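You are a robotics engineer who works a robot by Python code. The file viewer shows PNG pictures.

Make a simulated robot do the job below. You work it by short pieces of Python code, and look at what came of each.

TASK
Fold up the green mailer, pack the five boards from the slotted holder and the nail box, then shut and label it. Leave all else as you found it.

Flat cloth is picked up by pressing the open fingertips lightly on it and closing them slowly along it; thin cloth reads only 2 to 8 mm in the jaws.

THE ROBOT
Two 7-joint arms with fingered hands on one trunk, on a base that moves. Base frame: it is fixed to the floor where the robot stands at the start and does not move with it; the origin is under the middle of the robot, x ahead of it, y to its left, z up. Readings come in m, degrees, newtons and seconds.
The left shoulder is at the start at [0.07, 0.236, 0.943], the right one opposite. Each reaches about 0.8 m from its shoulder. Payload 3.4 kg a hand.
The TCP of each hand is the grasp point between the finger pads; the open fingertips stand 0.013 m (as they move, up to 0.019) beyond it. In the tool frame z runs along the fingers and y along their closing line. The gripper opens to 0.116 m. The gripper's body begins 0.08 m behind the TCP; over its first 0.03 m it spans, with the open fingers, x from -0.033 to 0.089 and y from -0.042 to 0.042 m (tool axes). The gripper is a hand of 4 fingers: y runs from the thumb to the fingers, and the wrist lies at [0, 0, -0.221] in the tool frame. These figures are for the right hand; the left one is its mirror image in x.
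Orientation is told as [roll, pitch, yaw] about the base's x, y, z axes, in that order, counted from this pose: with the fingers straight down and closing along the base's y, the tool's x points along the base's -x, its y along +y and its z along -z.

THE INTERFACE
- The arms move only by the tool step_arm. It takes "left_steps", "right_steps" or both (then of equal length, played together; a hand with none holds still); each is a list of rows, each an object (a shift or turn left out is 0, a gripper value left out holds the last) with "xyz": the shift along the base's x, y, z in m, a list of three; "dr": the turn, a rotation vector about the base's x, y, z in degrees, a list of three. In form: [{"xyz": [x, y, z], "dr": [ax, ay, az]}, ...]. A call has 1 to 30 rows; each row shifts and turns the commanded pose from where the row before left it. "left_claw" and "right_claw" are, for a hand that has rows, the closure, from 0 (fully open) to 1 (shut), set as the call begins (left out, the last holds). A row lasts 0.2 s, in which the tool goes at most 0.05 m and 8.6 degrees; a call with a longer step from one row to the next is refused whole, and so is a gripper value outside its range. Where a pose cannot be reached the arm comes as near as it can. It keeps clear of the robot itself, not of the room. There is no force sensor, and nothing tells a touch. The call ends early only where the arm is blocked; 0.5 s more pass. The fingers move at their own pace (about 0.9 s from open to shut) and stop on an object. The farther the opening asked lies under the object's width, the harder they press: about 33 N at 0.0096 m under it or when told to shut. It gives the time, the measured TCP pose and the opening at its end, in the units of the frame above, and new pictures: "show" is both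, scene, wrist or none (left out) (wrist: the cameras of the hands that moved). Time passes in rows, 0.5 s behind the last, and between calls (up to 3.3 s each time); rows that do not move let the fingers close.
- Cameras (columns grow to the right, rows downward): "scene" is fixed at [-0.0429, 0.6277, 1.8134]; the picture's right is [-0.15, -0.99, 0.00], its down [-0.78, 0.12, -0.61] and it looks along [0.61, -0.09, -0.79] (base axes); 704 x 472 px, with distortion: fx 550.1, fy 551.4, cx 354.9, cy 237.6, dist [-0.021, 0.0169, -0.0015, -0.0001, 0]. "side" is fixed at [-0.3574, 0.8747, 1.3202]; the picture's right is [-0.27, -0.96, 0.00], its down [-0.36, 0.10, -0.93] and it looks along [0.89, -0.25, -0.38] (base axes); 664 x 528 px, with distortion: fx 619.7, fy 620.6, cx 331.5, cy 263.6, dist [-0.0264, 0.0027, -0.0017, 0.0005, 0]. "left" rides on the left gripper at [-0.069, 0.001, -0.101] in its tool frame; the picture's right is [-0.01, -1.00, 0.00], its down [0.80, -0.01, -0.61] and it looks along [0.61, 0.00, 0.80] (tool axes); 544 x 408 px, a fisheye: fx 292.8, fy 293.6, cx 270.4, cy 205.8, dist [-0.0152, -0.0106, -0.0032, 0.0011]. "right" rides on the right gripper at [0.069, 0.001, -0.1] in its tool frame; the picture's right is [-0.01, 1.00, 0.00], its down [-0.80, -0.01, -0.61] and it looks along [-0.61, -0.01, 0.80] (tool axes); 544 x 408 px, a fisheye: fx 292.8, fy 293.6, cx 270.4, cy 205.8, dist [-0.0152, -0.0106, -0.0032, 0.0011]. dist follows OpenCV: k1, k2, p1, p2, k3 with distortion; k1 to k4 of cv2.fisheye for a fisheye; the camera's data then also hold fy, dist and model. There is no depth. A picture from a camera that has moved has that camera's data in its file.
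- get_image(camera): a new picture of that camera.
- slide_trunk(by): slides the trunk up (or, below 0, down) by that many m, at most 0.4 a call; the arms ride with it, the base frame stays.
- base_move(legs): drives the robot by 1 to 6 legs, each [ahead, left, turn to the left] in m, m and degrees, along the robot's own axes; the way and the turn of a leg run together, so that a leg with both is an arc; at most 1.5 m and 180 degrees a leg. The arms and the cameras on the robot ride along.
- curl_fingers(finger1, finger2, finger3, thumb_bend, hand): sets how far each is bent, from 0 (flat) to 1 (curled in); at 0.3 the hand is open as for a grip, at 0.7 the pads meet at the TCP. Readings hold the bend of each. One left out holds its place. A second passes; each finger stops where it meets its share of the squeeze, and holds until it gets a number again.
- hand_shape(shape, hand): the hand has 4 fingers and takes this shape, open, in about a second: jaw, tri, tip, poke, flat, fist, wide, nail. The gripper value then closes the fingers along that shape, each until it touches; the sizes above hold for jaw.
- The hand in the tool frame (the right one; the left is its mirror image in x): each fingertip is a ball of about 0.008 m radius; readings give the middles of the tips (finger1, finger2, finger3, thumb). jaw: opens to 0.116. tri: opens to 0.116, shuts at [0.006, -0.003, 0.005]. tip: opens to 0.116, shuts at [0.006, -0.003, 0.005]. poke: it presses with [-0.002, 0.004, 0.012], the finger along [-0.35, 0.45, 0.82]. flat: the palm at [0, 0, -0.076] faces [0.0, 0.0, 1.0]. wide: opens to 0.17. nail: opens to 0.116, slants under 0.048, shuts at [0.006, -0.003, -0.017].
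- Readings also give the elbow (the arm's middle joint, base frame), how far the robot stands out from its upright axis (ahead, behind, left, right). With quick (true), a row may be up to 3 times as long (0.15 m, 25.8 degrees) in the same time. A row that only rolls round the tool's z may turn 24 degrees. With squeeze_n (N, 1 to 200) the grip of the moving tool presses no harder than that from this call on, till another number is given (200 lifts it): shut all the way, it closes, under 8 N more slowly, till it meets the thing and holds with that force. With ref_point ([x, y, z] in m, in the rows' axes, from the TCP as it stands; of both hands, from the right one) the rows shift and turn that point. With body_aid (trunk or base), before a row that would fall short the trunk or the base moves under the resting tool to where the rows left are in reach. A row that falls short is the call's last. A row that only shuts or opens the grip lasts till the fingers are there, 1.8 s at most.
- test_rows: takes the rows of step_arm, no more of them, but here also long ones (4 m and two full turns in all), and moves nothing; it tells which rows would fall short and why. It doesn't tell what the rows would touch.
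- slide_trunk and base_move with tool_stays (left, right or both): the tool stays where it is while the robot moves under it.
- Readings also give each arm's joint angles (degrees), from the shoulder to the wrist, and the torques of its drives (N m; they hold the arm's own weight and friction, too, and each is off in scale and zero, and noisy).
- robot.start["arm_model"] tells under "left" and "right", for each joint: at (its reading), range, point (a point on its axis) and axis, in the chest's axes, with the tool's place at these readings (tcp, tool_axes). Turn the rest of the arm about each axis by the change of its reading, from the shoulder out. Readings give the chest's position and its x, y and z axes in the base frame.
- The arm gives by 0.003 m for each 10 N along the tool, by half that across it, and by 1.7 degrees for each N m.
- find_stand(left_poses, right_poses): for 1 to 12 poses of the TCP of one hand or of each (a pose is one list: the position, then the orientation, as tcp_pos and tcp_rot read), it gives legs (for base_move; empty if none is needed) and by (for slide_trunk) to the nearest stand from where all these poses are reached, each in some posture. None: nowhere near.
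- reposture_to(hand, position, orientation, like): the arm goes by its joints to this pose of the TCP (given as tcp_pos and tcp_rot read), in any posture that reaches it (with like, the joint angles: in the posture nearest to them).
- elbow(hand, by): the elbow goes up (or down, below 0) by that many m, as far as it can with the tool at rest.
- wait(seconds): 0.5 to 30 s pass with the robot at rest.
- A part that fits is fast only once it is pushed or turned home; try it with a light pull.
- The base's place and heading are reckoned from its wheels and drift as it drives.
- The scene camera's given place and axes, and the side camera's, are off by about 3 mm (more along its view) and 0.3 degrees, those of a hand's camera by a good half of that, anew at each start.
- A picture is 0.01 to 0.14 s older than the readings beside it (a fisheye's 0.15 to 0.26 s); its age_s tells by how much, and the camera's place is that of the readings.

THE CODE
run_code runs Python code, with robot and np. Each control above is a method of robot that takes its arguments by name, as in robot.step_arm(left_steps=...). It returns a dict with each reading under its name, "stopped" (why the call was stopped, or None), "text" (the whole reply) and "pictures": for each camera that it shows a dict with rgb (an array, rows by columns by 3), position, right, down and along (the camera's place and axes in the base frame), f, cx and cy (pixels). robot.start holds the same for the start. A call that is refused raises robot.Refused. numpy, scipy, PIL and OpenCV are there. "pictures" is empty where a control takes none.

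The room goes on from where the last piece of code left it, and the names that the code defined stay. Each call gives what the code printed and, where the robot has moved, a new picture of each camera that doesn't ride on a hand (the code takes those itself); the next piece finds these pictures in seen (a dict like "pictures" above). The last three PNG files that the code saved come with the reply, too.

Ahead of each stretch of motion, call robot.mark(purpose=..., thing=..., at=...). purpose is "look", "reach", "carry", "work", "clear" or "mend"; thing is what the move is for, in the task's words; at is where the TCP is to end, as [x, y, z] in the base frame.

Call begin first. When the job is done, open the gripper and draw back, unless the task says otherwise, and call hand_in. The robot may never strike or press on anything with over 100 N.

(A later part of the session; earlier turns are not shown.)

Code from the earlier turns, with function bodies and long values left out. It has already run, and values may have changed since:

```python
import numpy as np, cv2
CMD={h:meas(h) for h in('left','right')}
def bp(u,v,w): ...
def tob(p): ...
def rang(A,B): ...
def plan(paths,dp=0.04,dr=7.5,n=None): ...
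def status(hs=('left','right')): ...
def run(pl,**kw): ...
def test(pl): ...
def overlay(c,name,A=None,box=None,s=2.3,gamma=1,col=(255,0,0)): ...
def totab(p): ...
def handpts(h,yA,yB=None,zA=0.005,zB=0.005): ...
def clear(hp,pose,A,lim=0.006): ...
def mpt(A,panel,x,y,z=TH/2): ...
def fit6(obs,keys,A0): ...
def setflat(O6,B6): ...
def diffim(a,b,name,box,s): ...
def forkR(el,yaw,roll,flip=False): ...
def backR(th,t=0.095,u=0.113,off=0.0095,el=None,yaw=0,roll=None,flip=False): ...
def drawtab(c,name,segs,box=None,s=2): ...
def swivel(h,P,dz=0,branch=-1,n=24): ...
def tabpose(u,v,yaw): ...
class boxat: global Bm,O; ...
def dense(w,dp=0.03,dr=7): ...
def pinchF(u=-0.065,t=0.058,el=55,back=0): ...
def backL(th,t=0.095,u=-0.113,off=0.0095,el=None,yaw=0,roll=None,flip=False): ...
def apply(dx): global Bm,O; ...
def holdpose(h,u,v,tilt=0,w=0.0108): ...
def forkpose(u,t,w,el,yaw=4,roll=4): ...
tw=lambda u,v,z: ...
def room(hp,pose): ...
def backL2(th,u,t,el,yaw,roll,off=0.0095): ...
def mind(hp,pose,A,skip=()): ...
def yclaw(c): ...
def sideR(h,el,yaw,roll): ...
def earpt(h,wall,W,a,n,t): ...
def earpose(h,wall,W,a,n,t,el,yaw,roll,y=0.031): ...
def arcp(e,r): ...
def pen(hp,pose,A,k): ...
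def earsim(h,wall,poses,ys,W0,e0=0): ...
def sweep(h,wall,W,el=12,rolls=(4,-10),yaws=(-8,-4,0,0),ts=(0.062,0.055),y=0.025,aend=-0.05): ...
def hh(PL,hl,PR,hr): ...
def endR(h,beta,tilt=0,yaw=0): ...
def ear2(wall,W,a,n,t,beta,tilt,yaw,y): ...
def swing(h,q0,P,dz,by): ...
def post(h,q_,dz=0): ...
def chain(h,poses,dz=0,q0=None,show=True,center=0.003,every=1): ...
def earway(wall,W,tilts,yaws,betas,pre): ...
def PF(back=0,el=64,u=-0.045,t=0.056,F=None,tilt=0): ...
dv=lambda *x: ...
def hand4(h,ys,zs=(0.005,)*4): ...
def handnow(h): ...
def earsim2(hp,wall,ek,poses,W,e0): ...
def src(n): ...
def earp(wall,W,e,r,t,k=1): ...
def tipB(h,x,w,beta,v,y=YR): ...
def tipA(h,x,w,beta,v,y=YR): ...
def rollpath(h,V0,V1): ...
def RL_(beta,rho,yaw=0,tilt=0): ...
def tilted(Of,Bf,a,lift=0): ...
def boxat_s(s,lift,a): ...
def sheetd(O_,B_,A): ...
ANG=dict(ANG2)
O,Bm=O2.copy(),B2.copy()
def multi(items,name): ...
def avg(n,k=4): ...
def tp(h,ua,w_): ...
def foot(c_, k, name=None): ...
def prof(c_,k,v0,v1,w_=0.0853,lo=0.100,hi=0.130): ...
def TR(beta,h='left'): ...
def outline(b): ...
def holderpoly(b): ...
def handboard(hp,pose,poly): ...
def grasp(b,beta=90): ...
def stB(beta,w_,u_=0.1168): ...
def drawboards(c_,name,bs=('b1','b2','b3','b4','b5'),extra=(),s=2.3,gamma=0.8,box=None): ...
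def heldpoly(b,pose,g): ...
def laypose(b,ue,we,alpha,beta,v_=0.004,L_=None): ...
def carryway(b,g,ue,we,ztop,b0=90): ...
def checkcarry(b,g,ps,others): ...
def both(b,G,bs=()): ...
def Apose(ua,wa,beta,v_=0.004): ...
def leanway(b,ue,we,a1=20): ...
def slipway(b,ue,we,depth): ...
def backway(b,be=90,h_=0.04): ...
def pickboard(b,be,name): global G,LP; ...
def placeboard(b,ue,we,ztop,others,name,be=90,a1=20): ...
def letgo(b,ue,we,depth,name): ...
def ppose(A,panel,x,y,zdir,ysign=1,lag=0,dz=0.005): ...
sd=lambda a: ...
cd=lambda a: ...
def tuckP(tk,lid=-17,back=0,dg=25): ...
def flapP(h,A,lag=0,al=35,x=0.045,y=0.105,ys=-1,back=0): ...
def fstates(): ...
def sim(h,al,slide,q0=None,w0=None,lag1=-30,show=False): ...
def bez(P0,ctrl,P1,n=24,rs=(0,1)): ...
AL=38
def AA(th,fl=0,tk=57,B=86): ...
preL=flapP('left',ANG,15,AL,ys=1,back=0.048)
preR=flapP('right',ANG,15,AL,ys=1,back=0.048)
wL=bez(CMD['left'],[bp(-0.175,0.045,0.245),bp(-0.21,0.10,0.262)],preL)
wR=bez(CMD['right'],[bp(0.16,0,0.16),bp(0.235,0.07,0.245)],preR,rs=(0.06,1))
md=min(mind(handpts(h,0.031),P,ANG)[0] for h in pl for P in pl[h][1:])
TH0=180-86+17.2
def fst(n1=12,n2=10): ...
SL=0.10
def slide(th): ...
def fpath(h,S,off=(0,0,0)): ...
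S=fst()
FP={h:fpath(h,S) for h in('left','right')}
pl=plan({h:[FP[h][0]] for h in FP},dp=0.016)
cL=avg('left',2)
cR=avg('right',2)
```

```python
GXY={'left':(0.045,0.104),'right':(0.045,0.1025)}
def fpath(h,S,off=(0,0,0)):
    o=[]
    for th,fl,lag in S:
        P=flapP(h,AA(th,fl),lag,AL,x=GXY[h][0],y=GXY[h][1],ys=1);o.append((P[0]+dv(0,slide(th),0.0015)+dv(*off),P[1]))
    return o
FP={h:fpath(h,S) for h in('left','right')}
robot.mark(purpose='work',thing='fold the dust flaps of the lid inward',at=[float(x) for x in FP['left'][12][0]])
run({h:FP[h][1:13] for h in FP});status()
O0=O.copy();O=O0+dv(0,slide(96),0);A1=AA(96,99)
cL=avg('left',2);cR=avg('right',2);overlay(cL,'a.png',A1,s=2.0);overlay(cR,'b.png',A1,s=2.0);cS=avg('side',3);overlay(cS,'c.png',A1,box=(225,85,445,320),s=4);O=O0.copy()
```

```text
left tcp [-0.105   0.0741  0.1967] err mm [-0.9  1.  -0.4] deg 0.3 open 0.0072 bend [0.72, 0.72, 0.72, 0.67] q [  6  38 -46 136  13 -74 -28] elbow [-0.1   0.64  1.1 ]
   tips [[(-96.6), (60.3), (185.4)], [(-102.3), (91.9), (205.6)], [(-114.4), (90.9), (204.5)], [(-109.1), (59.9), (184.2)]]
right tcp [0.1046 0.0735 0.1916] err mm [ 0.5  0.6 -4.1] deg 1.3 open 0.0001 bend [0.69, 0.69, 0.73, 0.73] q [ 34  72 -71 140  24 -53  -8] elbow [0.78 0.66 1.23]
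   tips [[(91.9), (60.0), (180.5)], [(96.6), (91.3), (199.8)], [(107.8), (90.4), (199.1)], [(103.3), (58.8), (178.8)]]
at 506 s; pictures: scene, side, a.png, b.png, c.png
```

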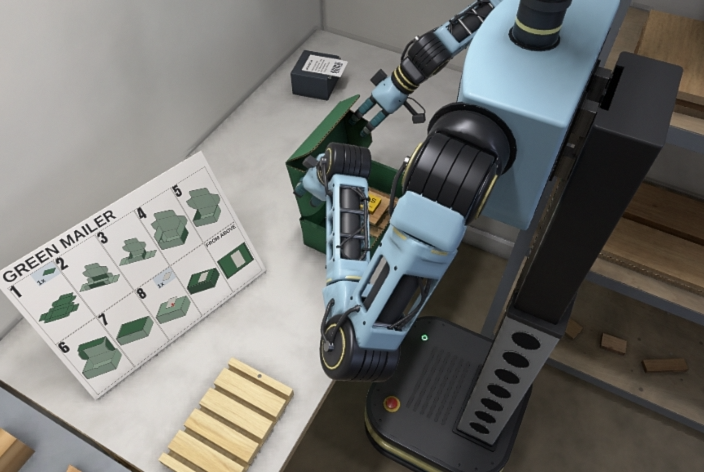

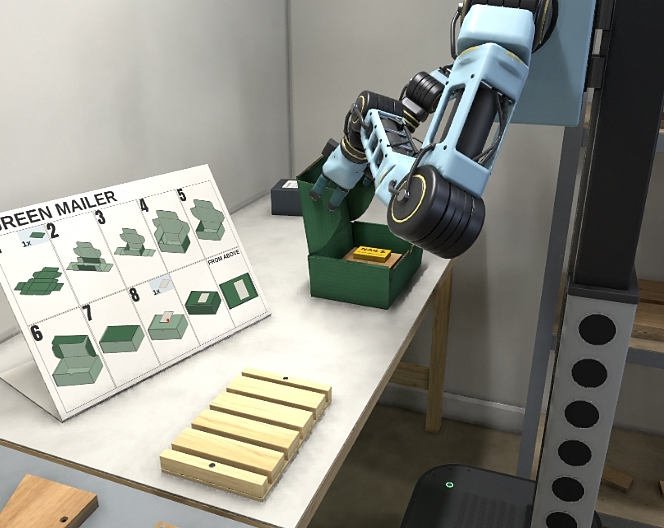

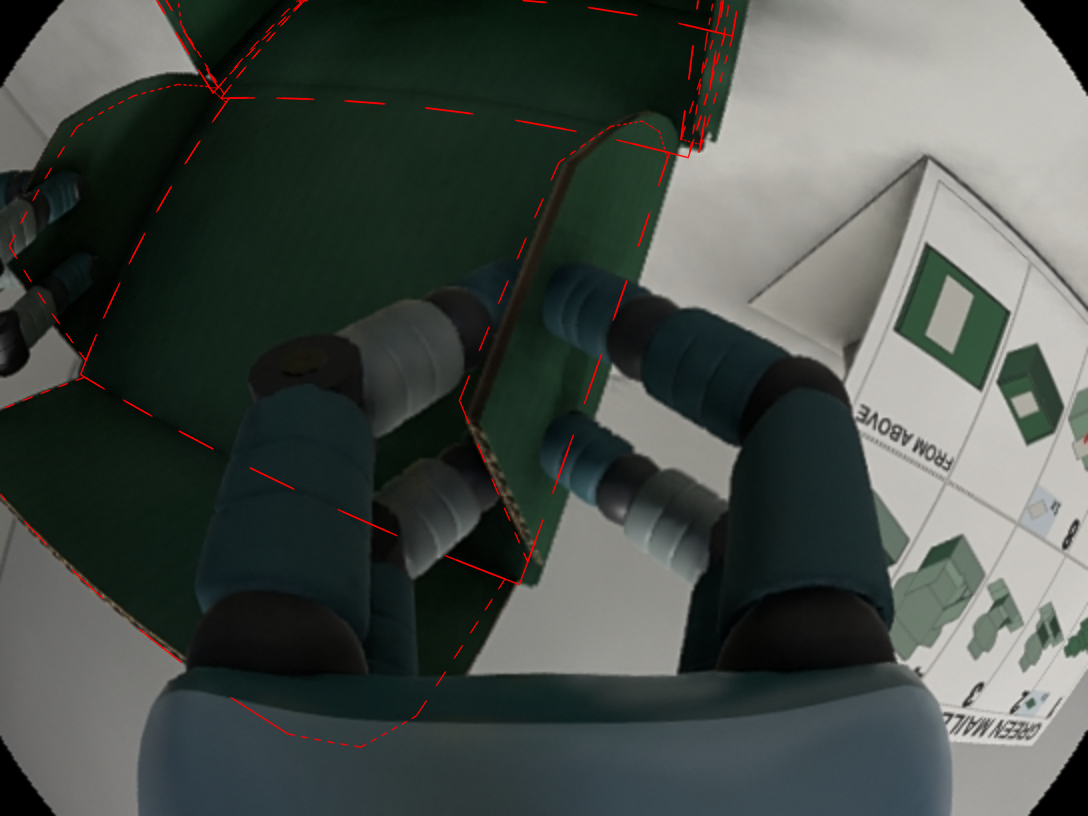

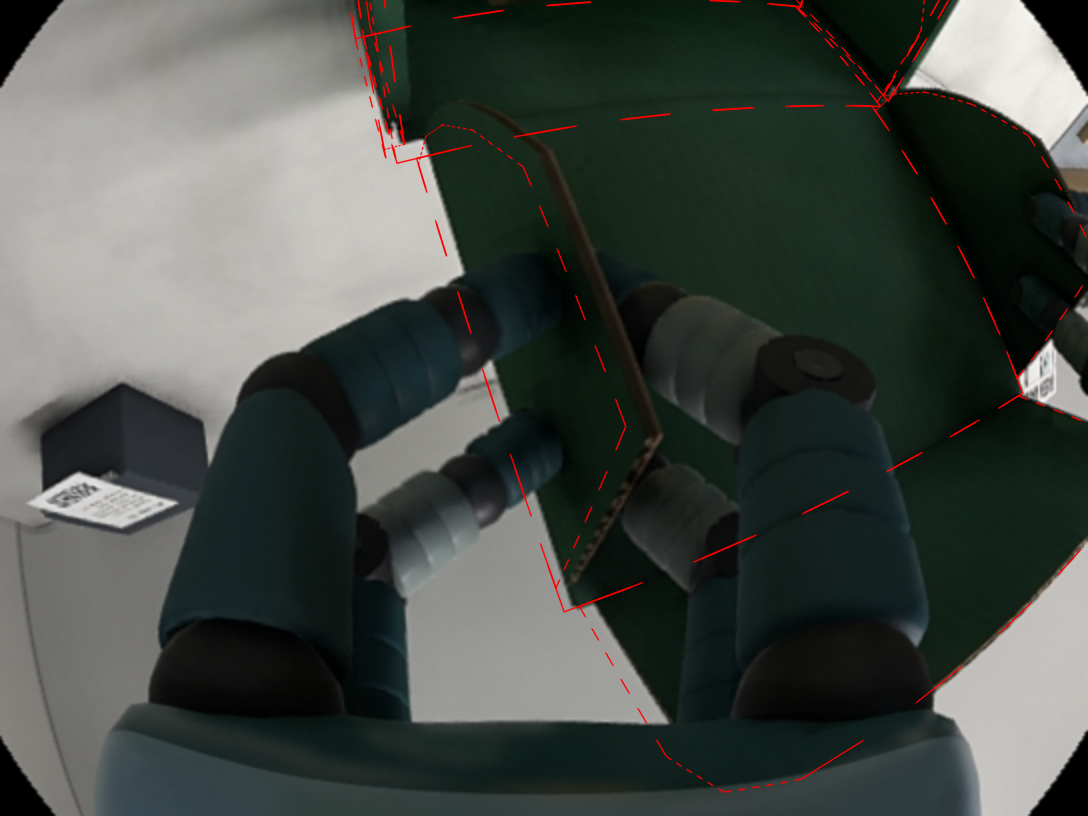

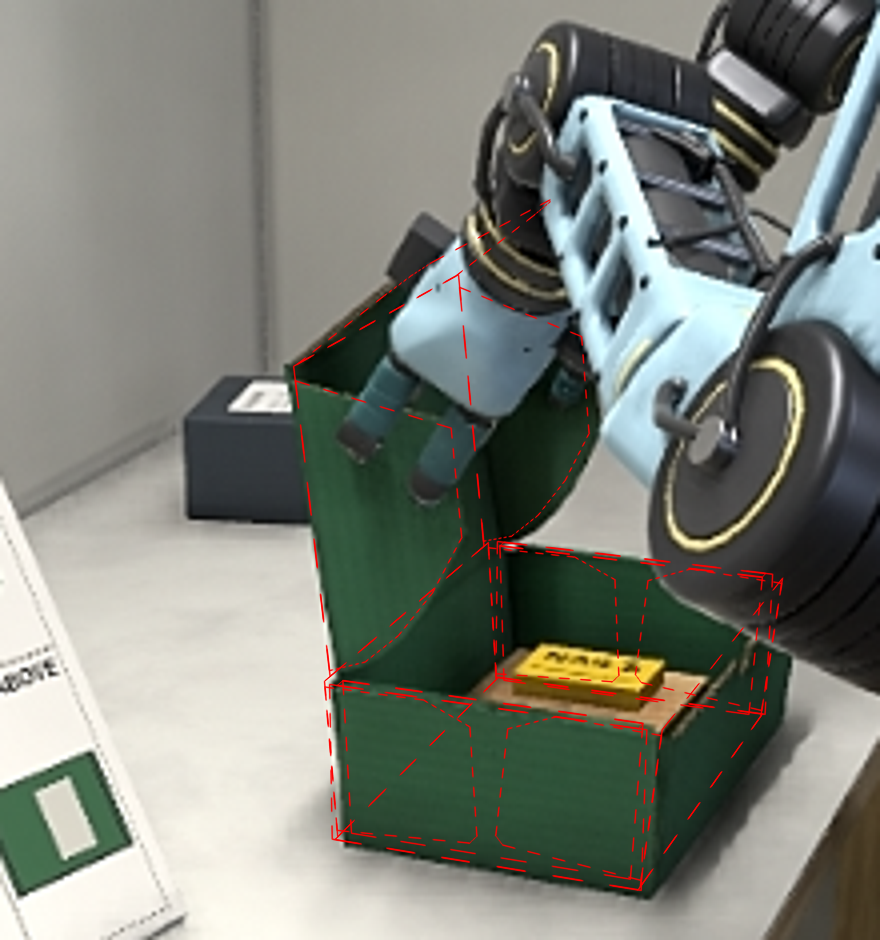

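```python
FP['right']=fpath('right',S,off=(0,0,0.002))
robot.mark(purpose='work',thing='lower the lid with the dust flaps inside the side walls',at=[float(x) for x in FP['left'][-1][0]])
run({h:FP[h][13:19] for h in FP});status()
th=S[18][0];print(th);O=O0+dv(-0.0025,slide(th)-0.004,0);A1=AA(th+1,99)
cL=avg('left',2);cR=avg('right',2);overlay(cL,'a.png',A1,s=2.0,gamma=0.7);overlay(cR,'b.png',A1,s=2.0,gamma=0.7);cS=avg('side',3);overlay(cS,'c.png',A1,box=(225,85,445,320),s=4);O=O0.copy()
```

```text
left tcp [-0.1058  0.0702  0.1644] err mm [-1.4 -1.   1.2] deg 0.6 open 0.0073 bend [0.72, 0.72, 0.72, 0.67] q [-17  38 -46 126 -44 -35 -10] elbow [-0.1   0.54  1.1 ]
   tips [[(-97.3), (63.8), (147.7)], [(-102.9), (80.7), (181.3)], [(-115.0), (81.0), (179.6)], [(-109.8), (64.7), (146.3)]]
right tcp [0.1063 0.0713 0.161 ] err mm [ 1.9 -0.5 -2.8] deg 1.7 open 0.0001 bend [0.69, 0.69, 0.73, 0.73] q [ 12  68 -76 129 -52 -45  27] elbow [0.77 0.63 1.19]
   tips [[(93.5), (64.9), (144.8)], [(96.9), (81.6), (178.1)], [(109.3), (82.0), (176.0)], [(105.9), (65.8), (143.5)]]
65.39999999999999
at 508 s; pictures: scene, side, a.png, b.png, c.png
```

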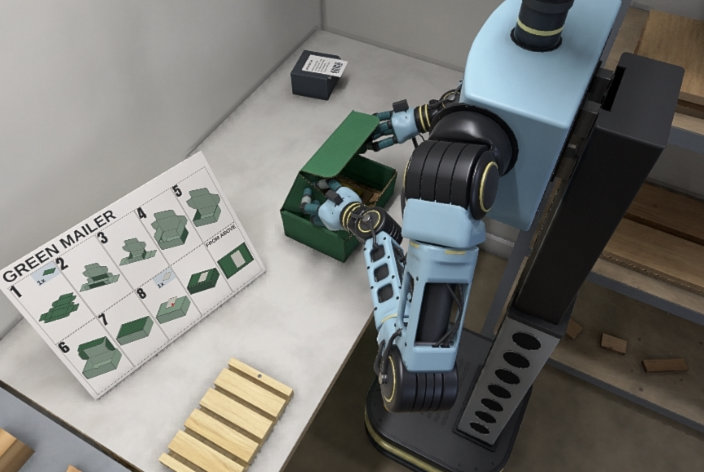

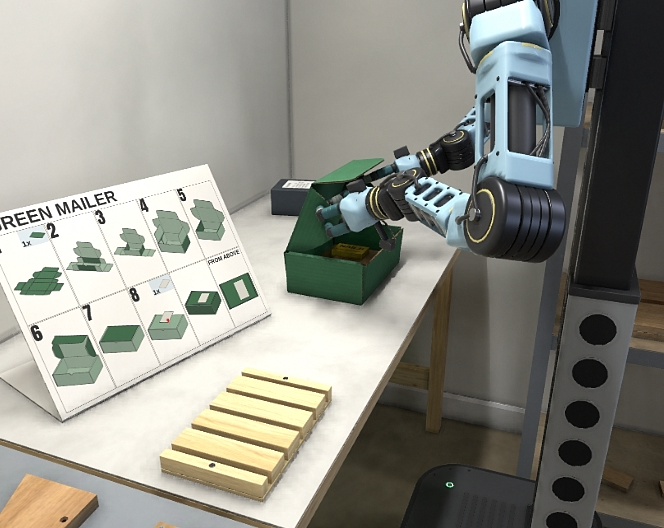

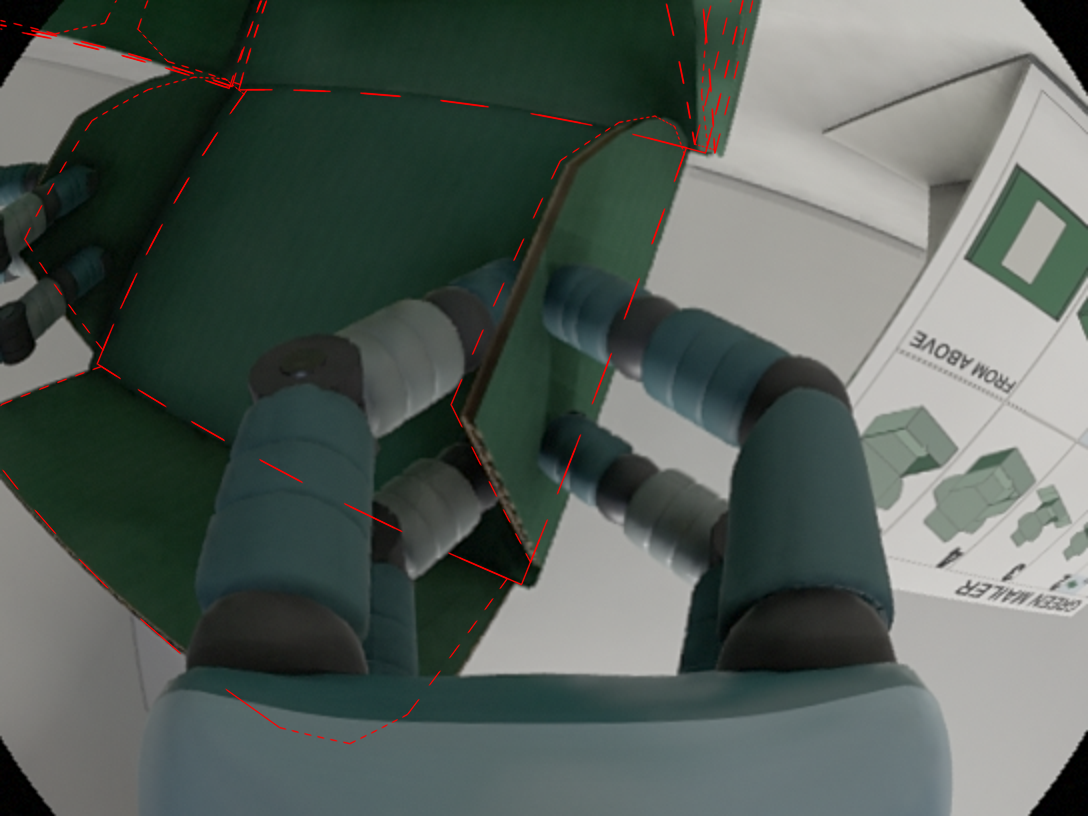

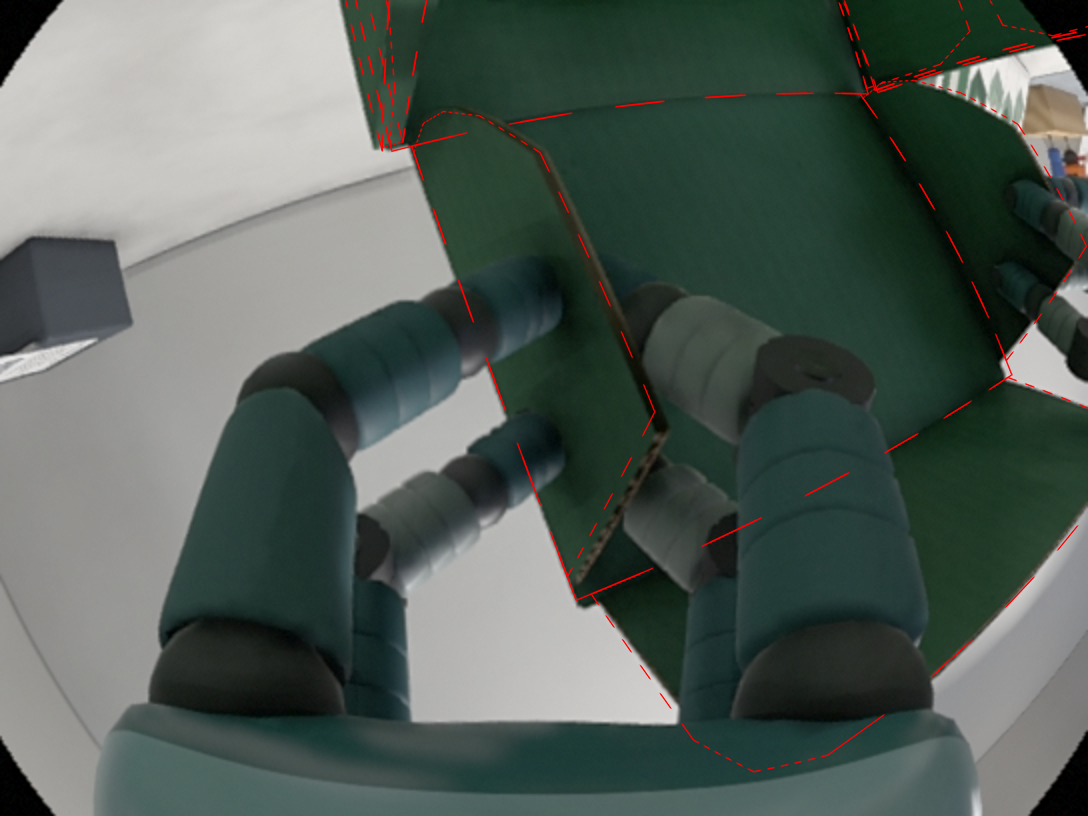

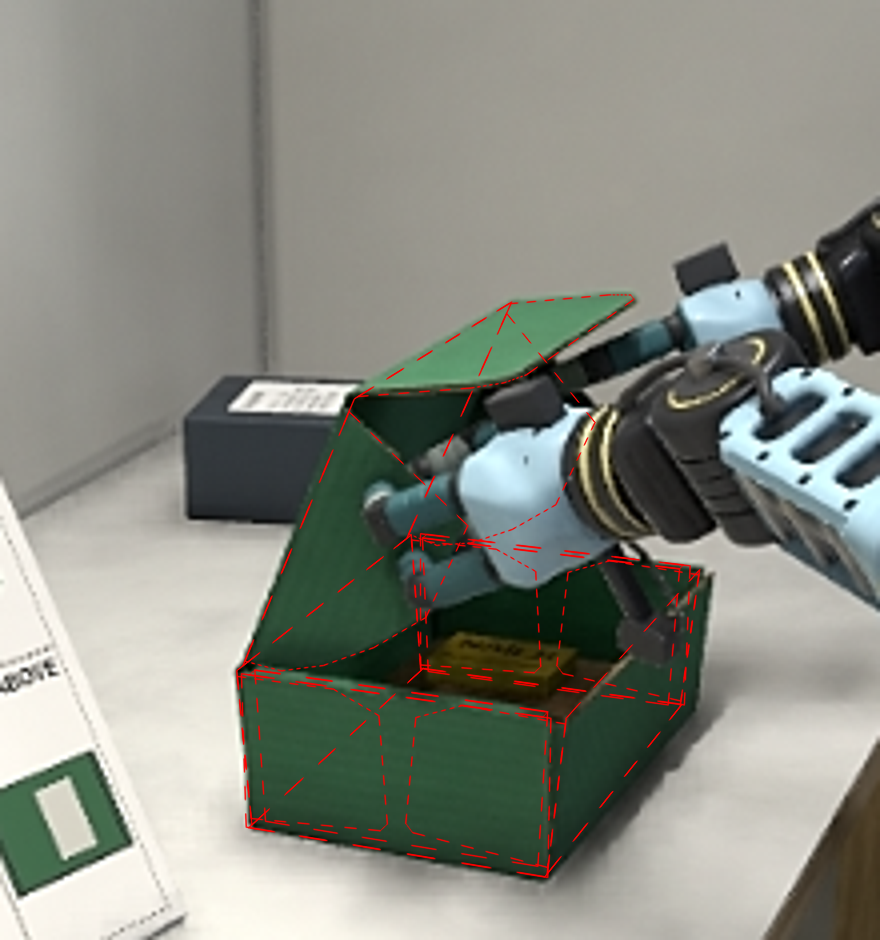

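```python
run({h:FP[h][19:] for h in FP});status()
O=O0+dv(-0.002,SL-0.004,0);A1=AA(46,99)
cL=avg('left',2);cR=avg('right',2);overlay(cL,'a.png',A1,s=2.0,gamma=0.7);overlay(cR,'b.png',A1,s=2.0,gamma=0.7);cS=avg('side',3);cC=avg('scene',3);overlay(cS,'c.png',A1,box=(245,135,425,320),s=5)
```

```text
left tcp [-0.1058  0.0737  0.1262] err mm [-1.3 -1.1 -1.4] deg 0.7 open 0.0073 bend [0.72, 0.72, 0.72, 0.67] q [ -17   31  -48  102 -114  -33   47] elbow [-0.07  0.54  1.08]
   tips [[(-97.2), (73.4), (108.4)], [(-103.0), (77.5), (145.8)], [(-115.1), (78.7), (144.2)], [(-109.6), (75.0), (107.2)]]
right tcp [0.106  0.0761 0.1258] err mm [ 1.4  0.3 -2.7] deg 1.9 open 0.0001 bend [0.69, 0.69, 0.73, 0.72] q [  7  55 -78 105 -94 -55  52] elbow [0.74 0.62 1.14]
   tips [[(93.1), (75.6), (108.4)], [(96.6), (79.3), (145.5)], [(108.9), (80.7), (143.7)], [(105.5), (77.4), (107.5)]]
at 509 s; pictures: scene, side, a.png, b.png, c.png
```

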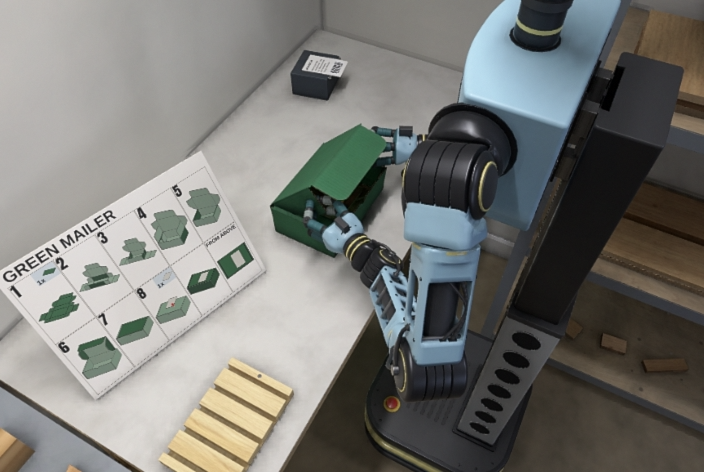

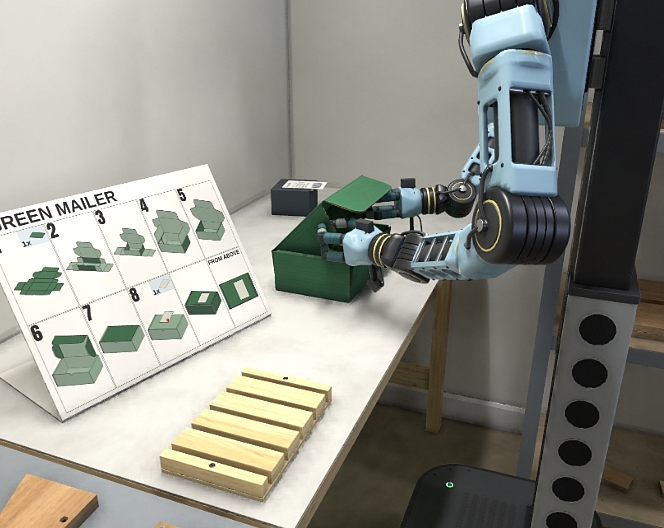

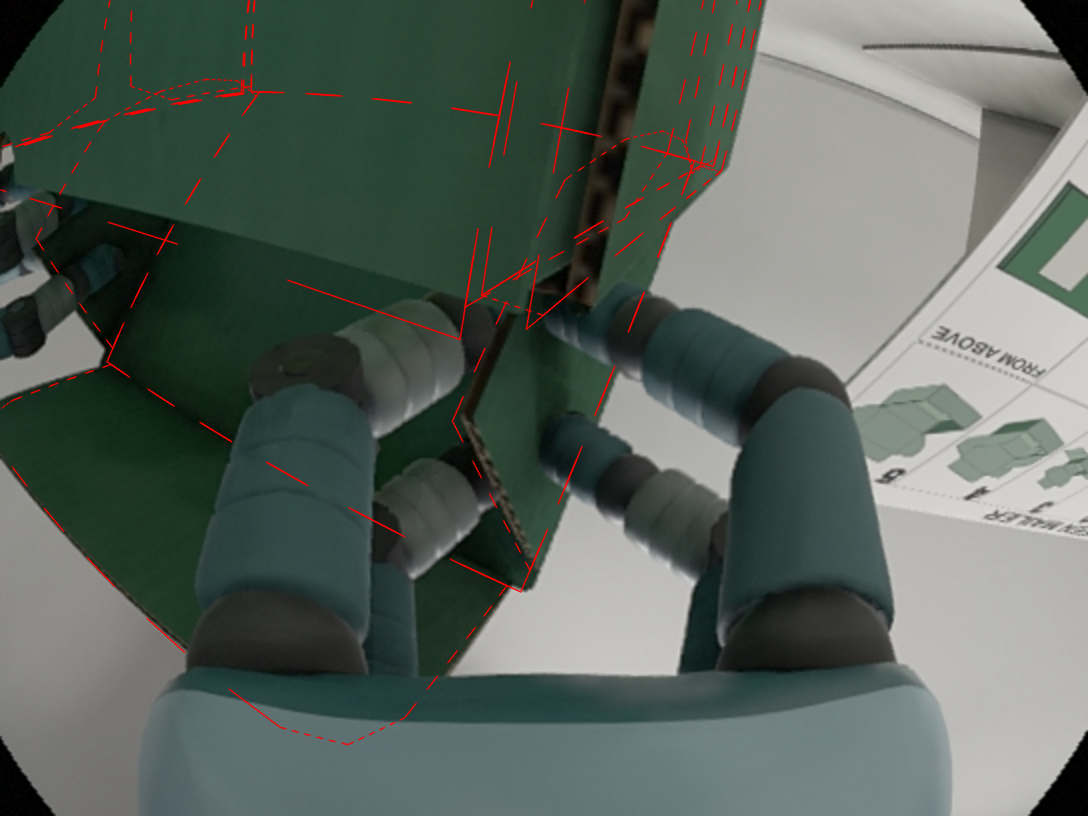

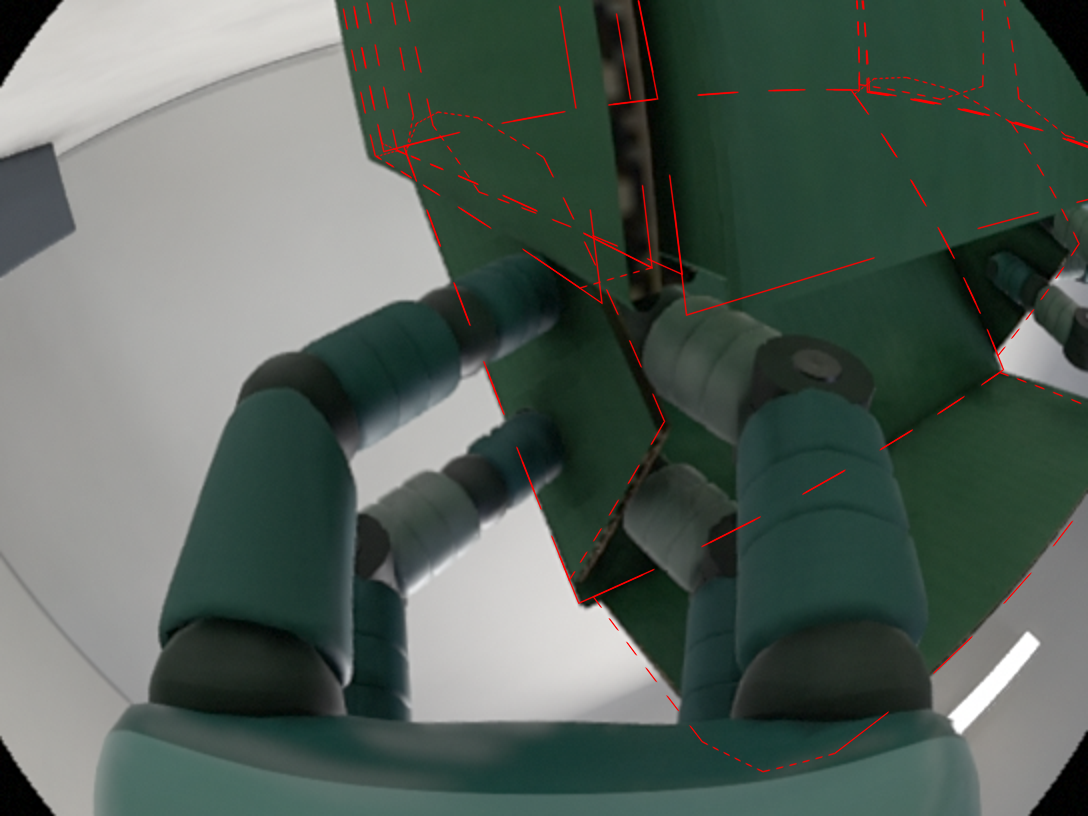

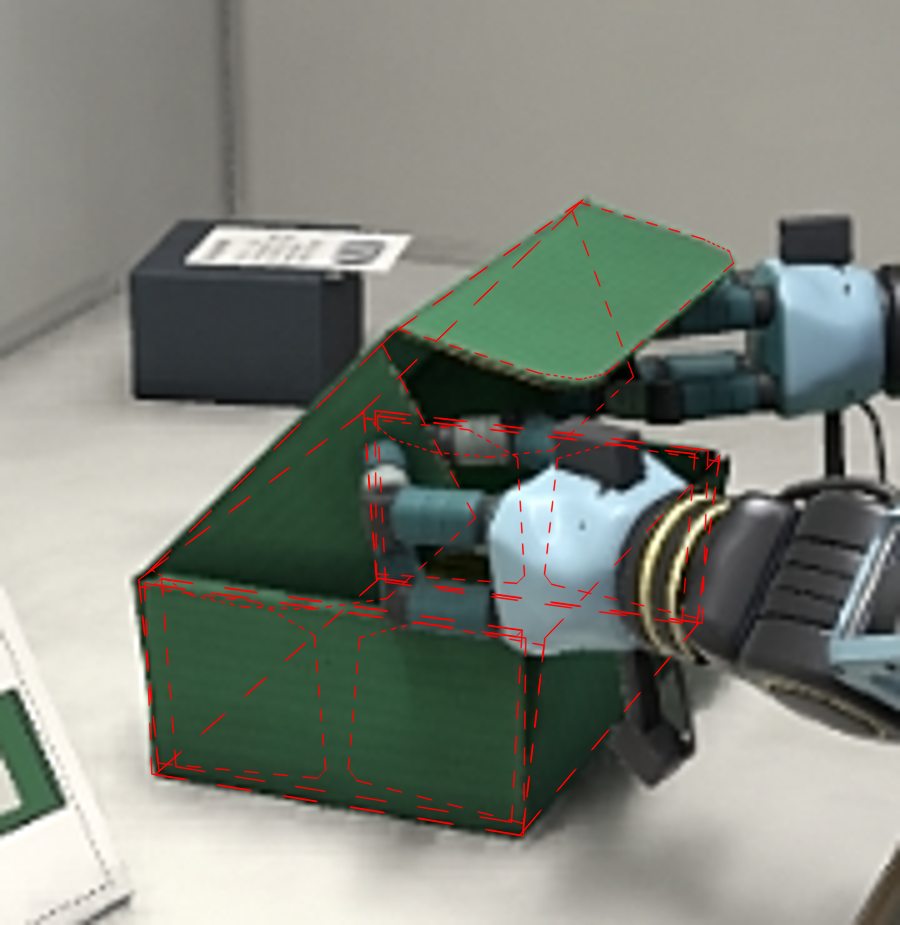

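```python
print(totab(O));ANG.update(AA(46,99));ANG.update(F=86.5)
RP=endR('right',72)
def lidP(th,y=0.093,gap=0,u=0.045,R=None,B=86):
    """right thumb tip (closed jaw) on the lid's outer face"""
    R=RP if R is None else R
    c=mpt(AA(th,90,B=B),'lid',u,0.161+y-0.008*np.radians(46-th),-0.008-gap)
    return (bp(*c)-R@np.array([0.019,-0.006,0.005]),R)
A1=dict(ANG,dR=90)
P0=CMD['right'];Pa=(P0[0]+dv(0.004,-0.034,0.003),P0[1]);Pb=lidP(46,gap=0.012)
w=[Pa]+bez(Pa,[Pa[0]+dv(0.07,-0.02,0.0),bp(0.2,-0.05,0.25),bp(0.07,0.04,0.25)],Pb,rs=(0.05,0.9))
pl=plan({'right':w},dp=0.035,dr=8);print(len(pl['right']))
h7=handpts('right',0.025)
for P in pl['right']:print(tob(P[0]).round(3),'%.0f %s'%(mind(h7,P,A1)[0]*1000,mind(h7,P,A1)[1]),'| shut %.0f'%(mind(handpts('right',0.007),P,A1)[0]*1000))
chain('right',pl['right'],every=3);test(pl)
for th in(46,30,15,0):print(th,clear(handpts('right',0.006),lidP(th),AA(th,90,tk=100),0.012))
```

```text
[0.331  0.933  0.8005]
13
[ 0.11  -0.054  0.132] 8 tuck/f2dist | shut -4
[ 0.135 -0.059  0.138] 6 tuck/f2dist | shut 9
[ 0.149 -0.06   0.15 ] 9 tuck/f2dist | shut 19
[ 0.157 -0.056  0.164] 18 tuck/f2dist | shut 28
[ 0.16 -0.05  0.18] 16 tuck/f1dist | shut 26
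[ 0.156 -0.04   0.195] 15 tuck/f1dist | shut 27
[ 0.148 -0.028  0.208] 10 tuck/f1tip | shut 23
[ 0.134 -0.014  0.217] 9 tuck/f1tip | shut 10
[0.117 0.001 0.221] 14 tuck/f1tip | shut 9
[0.098 0.017 0.22 ] 16 lid/thtip | shut 16
[0.078 0.031 0.213] 19 lid/thtip | shut 23
[0.059 0.044 0.199] 19 lid/thtip | shut 23
[0.041 0.054 0.172] 8 lid/thtip | shut 12
   [ 0.149 -0.06   0.15 ] [  5  73 -78 123 -83 -48  51] 0.0 elbow [0.78 0.61 1.22] wrist [0.57 0.68 1.01] shelf 32
   [ 0.156 -0.04   0.195] [ 17  88 -69 141 -19 -31  15] 0.0 elbow [0.8  0.61 1.29] wrist [0.57 0.74 1.13] shelf 33
   [0.117 0.001 0.221] [ 38  70 -60 134  54 -57 -30] 0.0 elbow [0.78 0.68 1.24] wrist [0.53 0.85 1.21] shelf 37
   [0.059 0.044 0.199] [ 51  42 -63 103  72 -80 -36] 0.0 elbow [0.69 0.77 1.19] wrist [0.46 0.97 1.21] shelf 60
   [0.041 0.054 0.172] [ 51  36 -65  96  71 -78 -38] 0.0 elbow [0.67 0.78 1.18] wrist [0.44 0.99 1.18] shelf 68
every row is in reach
right fingertips at the last pose, as now bent (base frame): [[0.879, 0.544, 0.967], [0.902, 0.574, 0.968], [0.911, 0.567, 0.967], [0.889, 0.537, 0.966]]
46 lid/thtip -0
30 lid/thtip -0
15 lid/thtip 0
0 lid/f3tip -0
at 509 s; pictures: scene, side
```

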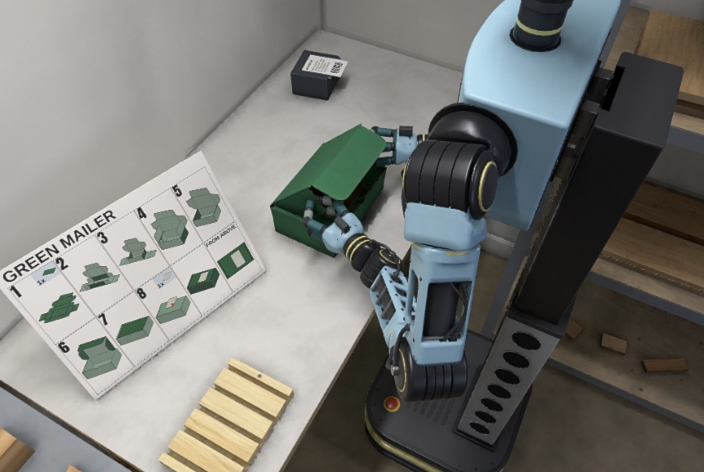

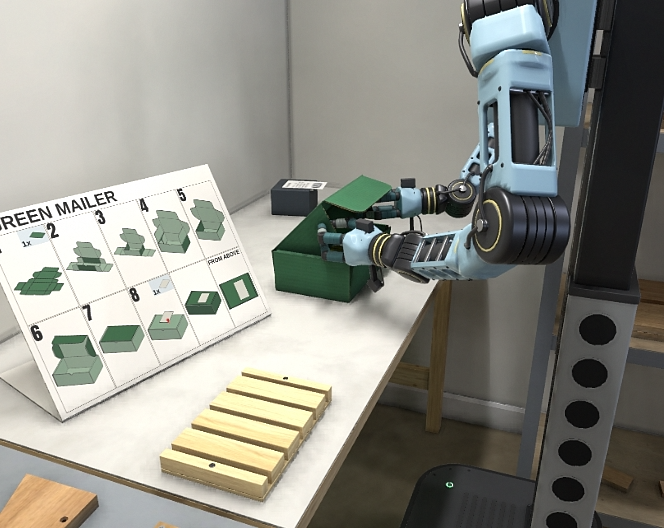

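```python
def lidP(th,y=0.093,gap=0,u=0.06,R=None,B=86):
    """right thumb tip (claw 0.72) on the lid's outer face"""
    R=RP if R is None else R
    c=mpt(AA(th,90,B=B),'lid',u,0.161+y-0.008*np.radians(46-th),-0.008-gap)
    return (bp(*c)-R@np.array([0.019,-0.0245,0.005]),R)
Pa=(P0[0]+dv(0.005,-0.032,0.0),P0[1]);Pb=lidP(46,gap=0.008)
w=[Pa]+bez(Pa,[Pa[0]+dv(0.085,-0.02,-0.012),bp(0.215,-0.03,0.26),bp(0.07,0.06,0.26)],Pb,rs=(0.05,0.9))
pl=plan({'right':w},dp=0.035,dr=8);ds=[mind(h7,P,A1) for P in pl['right']];print([round(d[0]*1000) for d in ds])
chain('right',pl['right'],every=4)
if min(d[0] for d in ds[1:-1])>0.011:
    robot.mark(purpose='reach',thing='top of the lid of the green mailer',at=[float(x) for x in Pb[0]])
    run({'right':[P0]},right_claw=0.72,squeeze_n=200);run(pl);status()
    cR=avg('right',2);overlay(cR,'b.png',A1,s=2.0,gamma=0.7);cS=avg('side',3);cC=avg('scene',3);overlay(cS,'c.png',A1,box=(245,135,425,320),s=5);overlay(cC,'a.png',A1,box=(245,85,425,275),s=5)
```

```text
[11, 5, 18, 27, 26, 25, 15, 13, 25, 29, 30, 26, 8]
   [ 0.168 -0.049  0.16 ] [  8  81 -76 129 -71 -40  48] 0.0 elbow [0.79 0.61 1.25] wrist [0.59 0.7  1.05] shelf 33
   [0.142 0.    0.221] [ 33  79 -60 137  45 -44 -27] 0.0 elbow [0.79 0.65 1.27] wrist [0.55 0.82 1.2 ] shelf 33
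   [0.057 0.049 0.203] [ 52  41 -63 102  73 -81 -37] 0.0 elbow [0.68 0.78 1.19] wrist [0.46 0.98 1.21] shelf 53
   [0.038 0.051 0.175] [ 51  36 -65  97  70 -79 -37] 0.0 elbow [0.67 0.78 1.18] wrist [0.44 0.98 1.19] shelf 68
at 509 s; pictures: none, as the robot has not moved
```

```python
Pa=(P0[0]+dv(0.006,-0.031,-0.002),P0[1])
w=[Pa]+bez(Pa,[Pa[0]+dv(0.09,-0.012,-0.02),bp(0.215,-0.03,0.265),bp(0.07,0.06,0.26)],Pb,rs=(0.08,0.9))
pl=plan({'right':w},dp=0.035,dr=8);ds=[mind(h7,P,A1) for P in pl['right']];print([(round(d[0]*1000),d[1]) for d in ds])
if min(d[0] for d in ds[:-1])>0.007:
    robot.mark(purpose='reach',thing='top of the lid of the green mailer',at=[float(x) for x in Pb[0]])
    run({'right':[P0]},right_claw=0.72,squeeze_n=200);run(pl);status()
    cR=avg('right',2);overlay(cR,'b.png',A1,s=2.0,gamma=0.7);cS=avg('side',3);cC=avg('scene',3);overlay(cS,'c.png',A1,box=(245,135,425,320),s=5);overlay(cC,'a.png',A1,box=(245,85,425,275),s=5)
```

```text
[(13, 'dR/thtip'), (4, 'dR/f1tip'), (16, 'dR/f1tip'), (27, 'dR/f1tip'), (29, 'tuck/f1dist'), (27, 'tuck/f1dist'), (22, 'lid/f1tip'), (12, 'lid/f1tip'), (18, 'lid/f1tip'), (29, 'tuck/f1tip'), (30, 'lid/thtip'), (31, 'lid/thtip'), (26, 'lid/thtip'), (8, 'lid/thtip')]
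at 509 s; pictures: none, as the robot has not moved
```

```python
Pa=(P0[0]+dv(0.009,-0.038,-0.003),P0[1])
w=[Pa]+bez(Pa,[Pa[0]+dv(0.085,-0.02,-0.022),bp(0.22,-0.03,0.27),bp(0.07,0.06,0.26)],Pb,rs=(0.08,0.9))
pl=plan({'right':w},dp=0.036,dr=8);ds=[mind(h7,P,A1) for P in pl['right']];print([(round(d[0]*1000),d[1]) for d in ds])
if min(d[0] for d in ds[:-1])>0.007:
    robot.mark(purpose='reach',thing='top of the lid of the green mailer',at=[float(x) for x in Pb[0]])
    run({'right':[P0]},right_claw=0.72,squeeze_n=200);run(pl);status()
    cR=avg('right',2);overlay(cR,'b.png',A1,s=2.0,gamma=0.7);cS=avg('side',3);cC=avg('scene',3);overlay(cS,'c.png',A1,box=(245,135,425,320),s=5);overlay(cC,'a.png',A1,box=(245,85,425,275),s=5)
```

```text
[(13, 'oR/thtip'), (12, 'dR/f1tip'), (20, 'dR/f1tip'), (28, 'tuck/f2dist'), (32, 'tuck/f1dist'), (29, 'tuck/f1dist'), (26, 'tuck/f1dist'), (15, 'lid/f1tip'), (17, 'lid/f1tip'), (29, 'tuck/f1tip'), (30, 'lid/thtip'), (31, 'lid/thtip'), (26, 'lid/thtip'), (8, 'lid/thtip')]
left tcp [-0.1022 -0.0209  0.1275] err mm [ 0.4  0.4 -0.1] deg 0.4 open 0.0067 bend [0.72, 0.72, 0.71, 0.67] q [ -17   32  -48  102 -114  -33   47] elbow [-0.07  0.54  1.08]
   tips [[(-95.5), (-21.3), (109.0)], [(-99.3), (-17.1), (147.1)], [(-111.4), (-14.9), (144.8)], [(-106.8), (-17.3), (108.4)]]
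right tcp [0.0365 0.0497 0.1709] err mm [-1.7 -1.4 -4.1] deg 0.7 open 0.0331 bend [0.59, 0.59, 0.59, 0.58] q [ 50  36 -64  98  69 -80 -37] elbow [0.66 0.78 1.18]
   tips [[(13.4), (30.6), (173.0)], [(11.9), (68.5), (173.6)], [(57.5), (68.9), (158.7)], [(58.8), (31.7), (159.7)]]
at 514 s; pictures: scene, side, b.png, c.png, a.png
```

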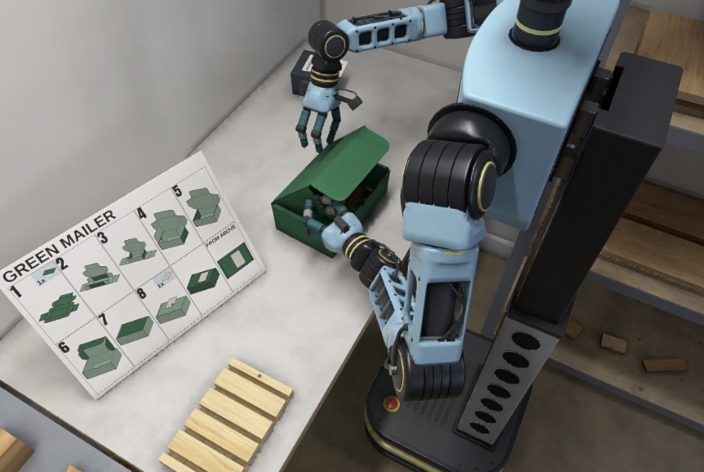

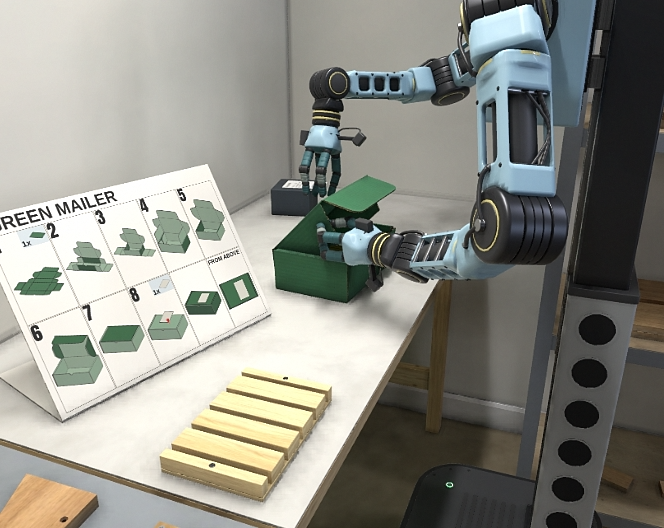

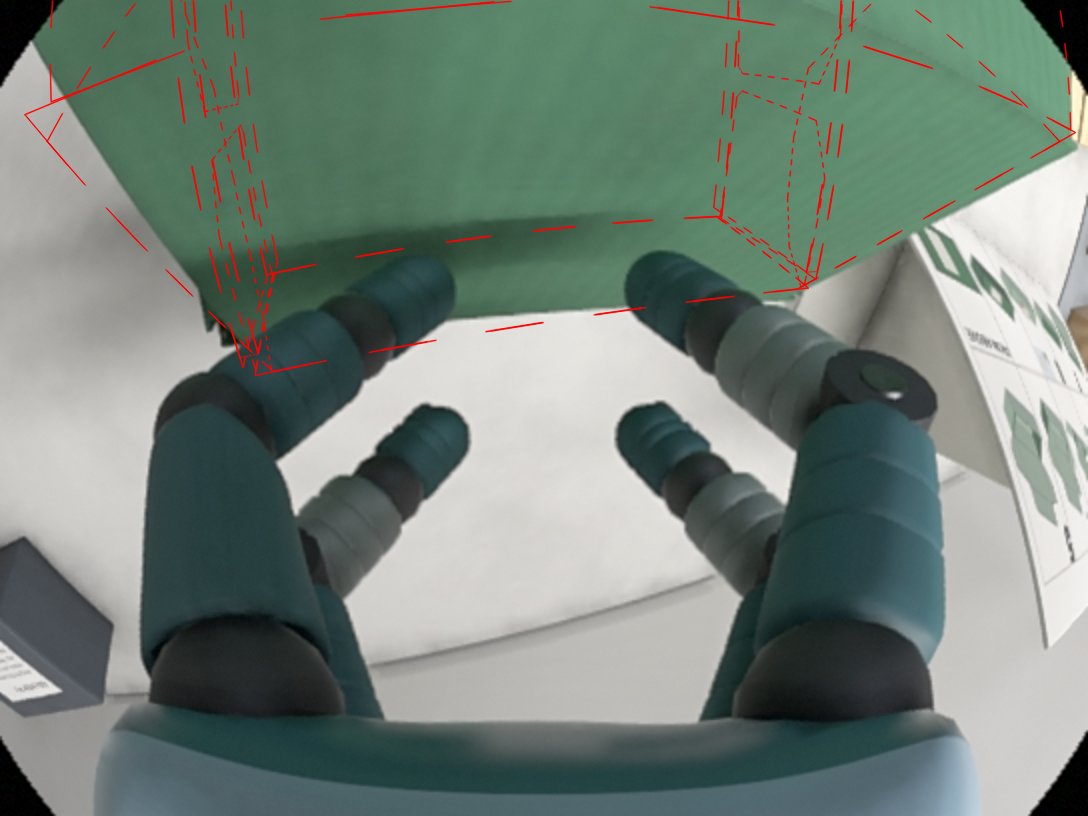

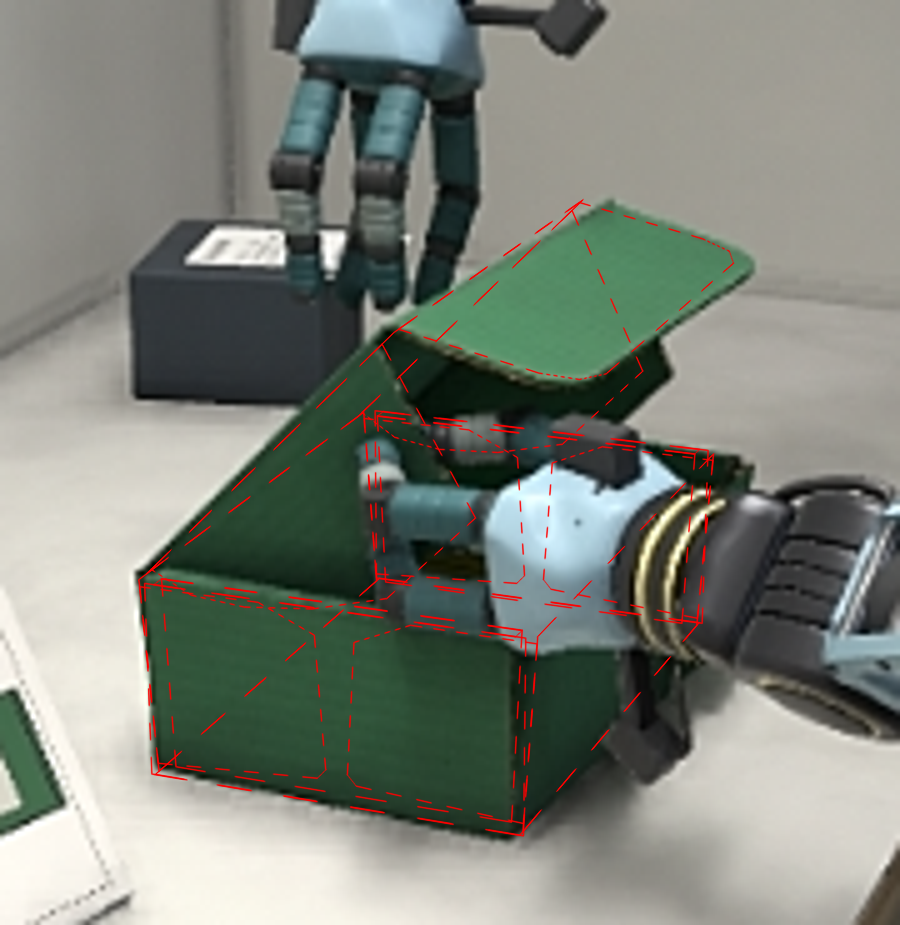

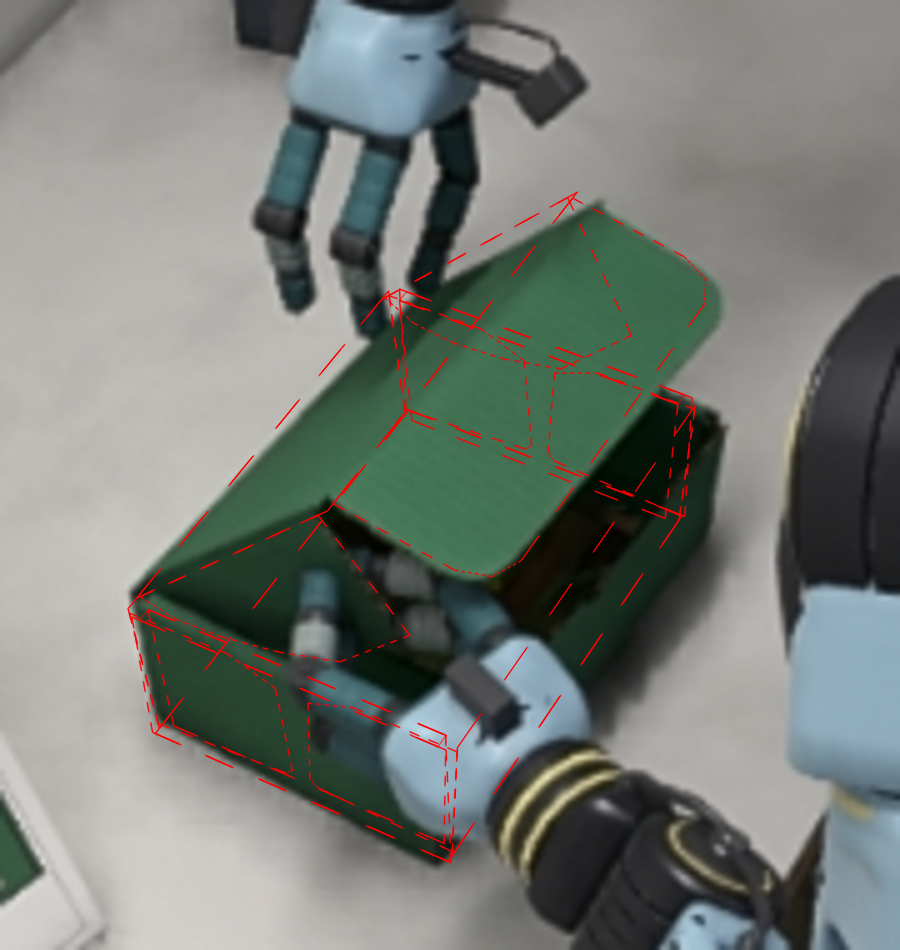

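```python
overlay(cS,'c.png',False,box=(255,160,415,310),s=7,gamma=0.75);overlay(cC,'a.png',False,box=(262,115,402,265),s=7,gamma=0.75)
cL=avg('left',2);overlay(cL,'b.png',A1,s=2.0,gamma=0.7)
```

```text
at 514 s; pictures: c.png, a.png, b.png
```

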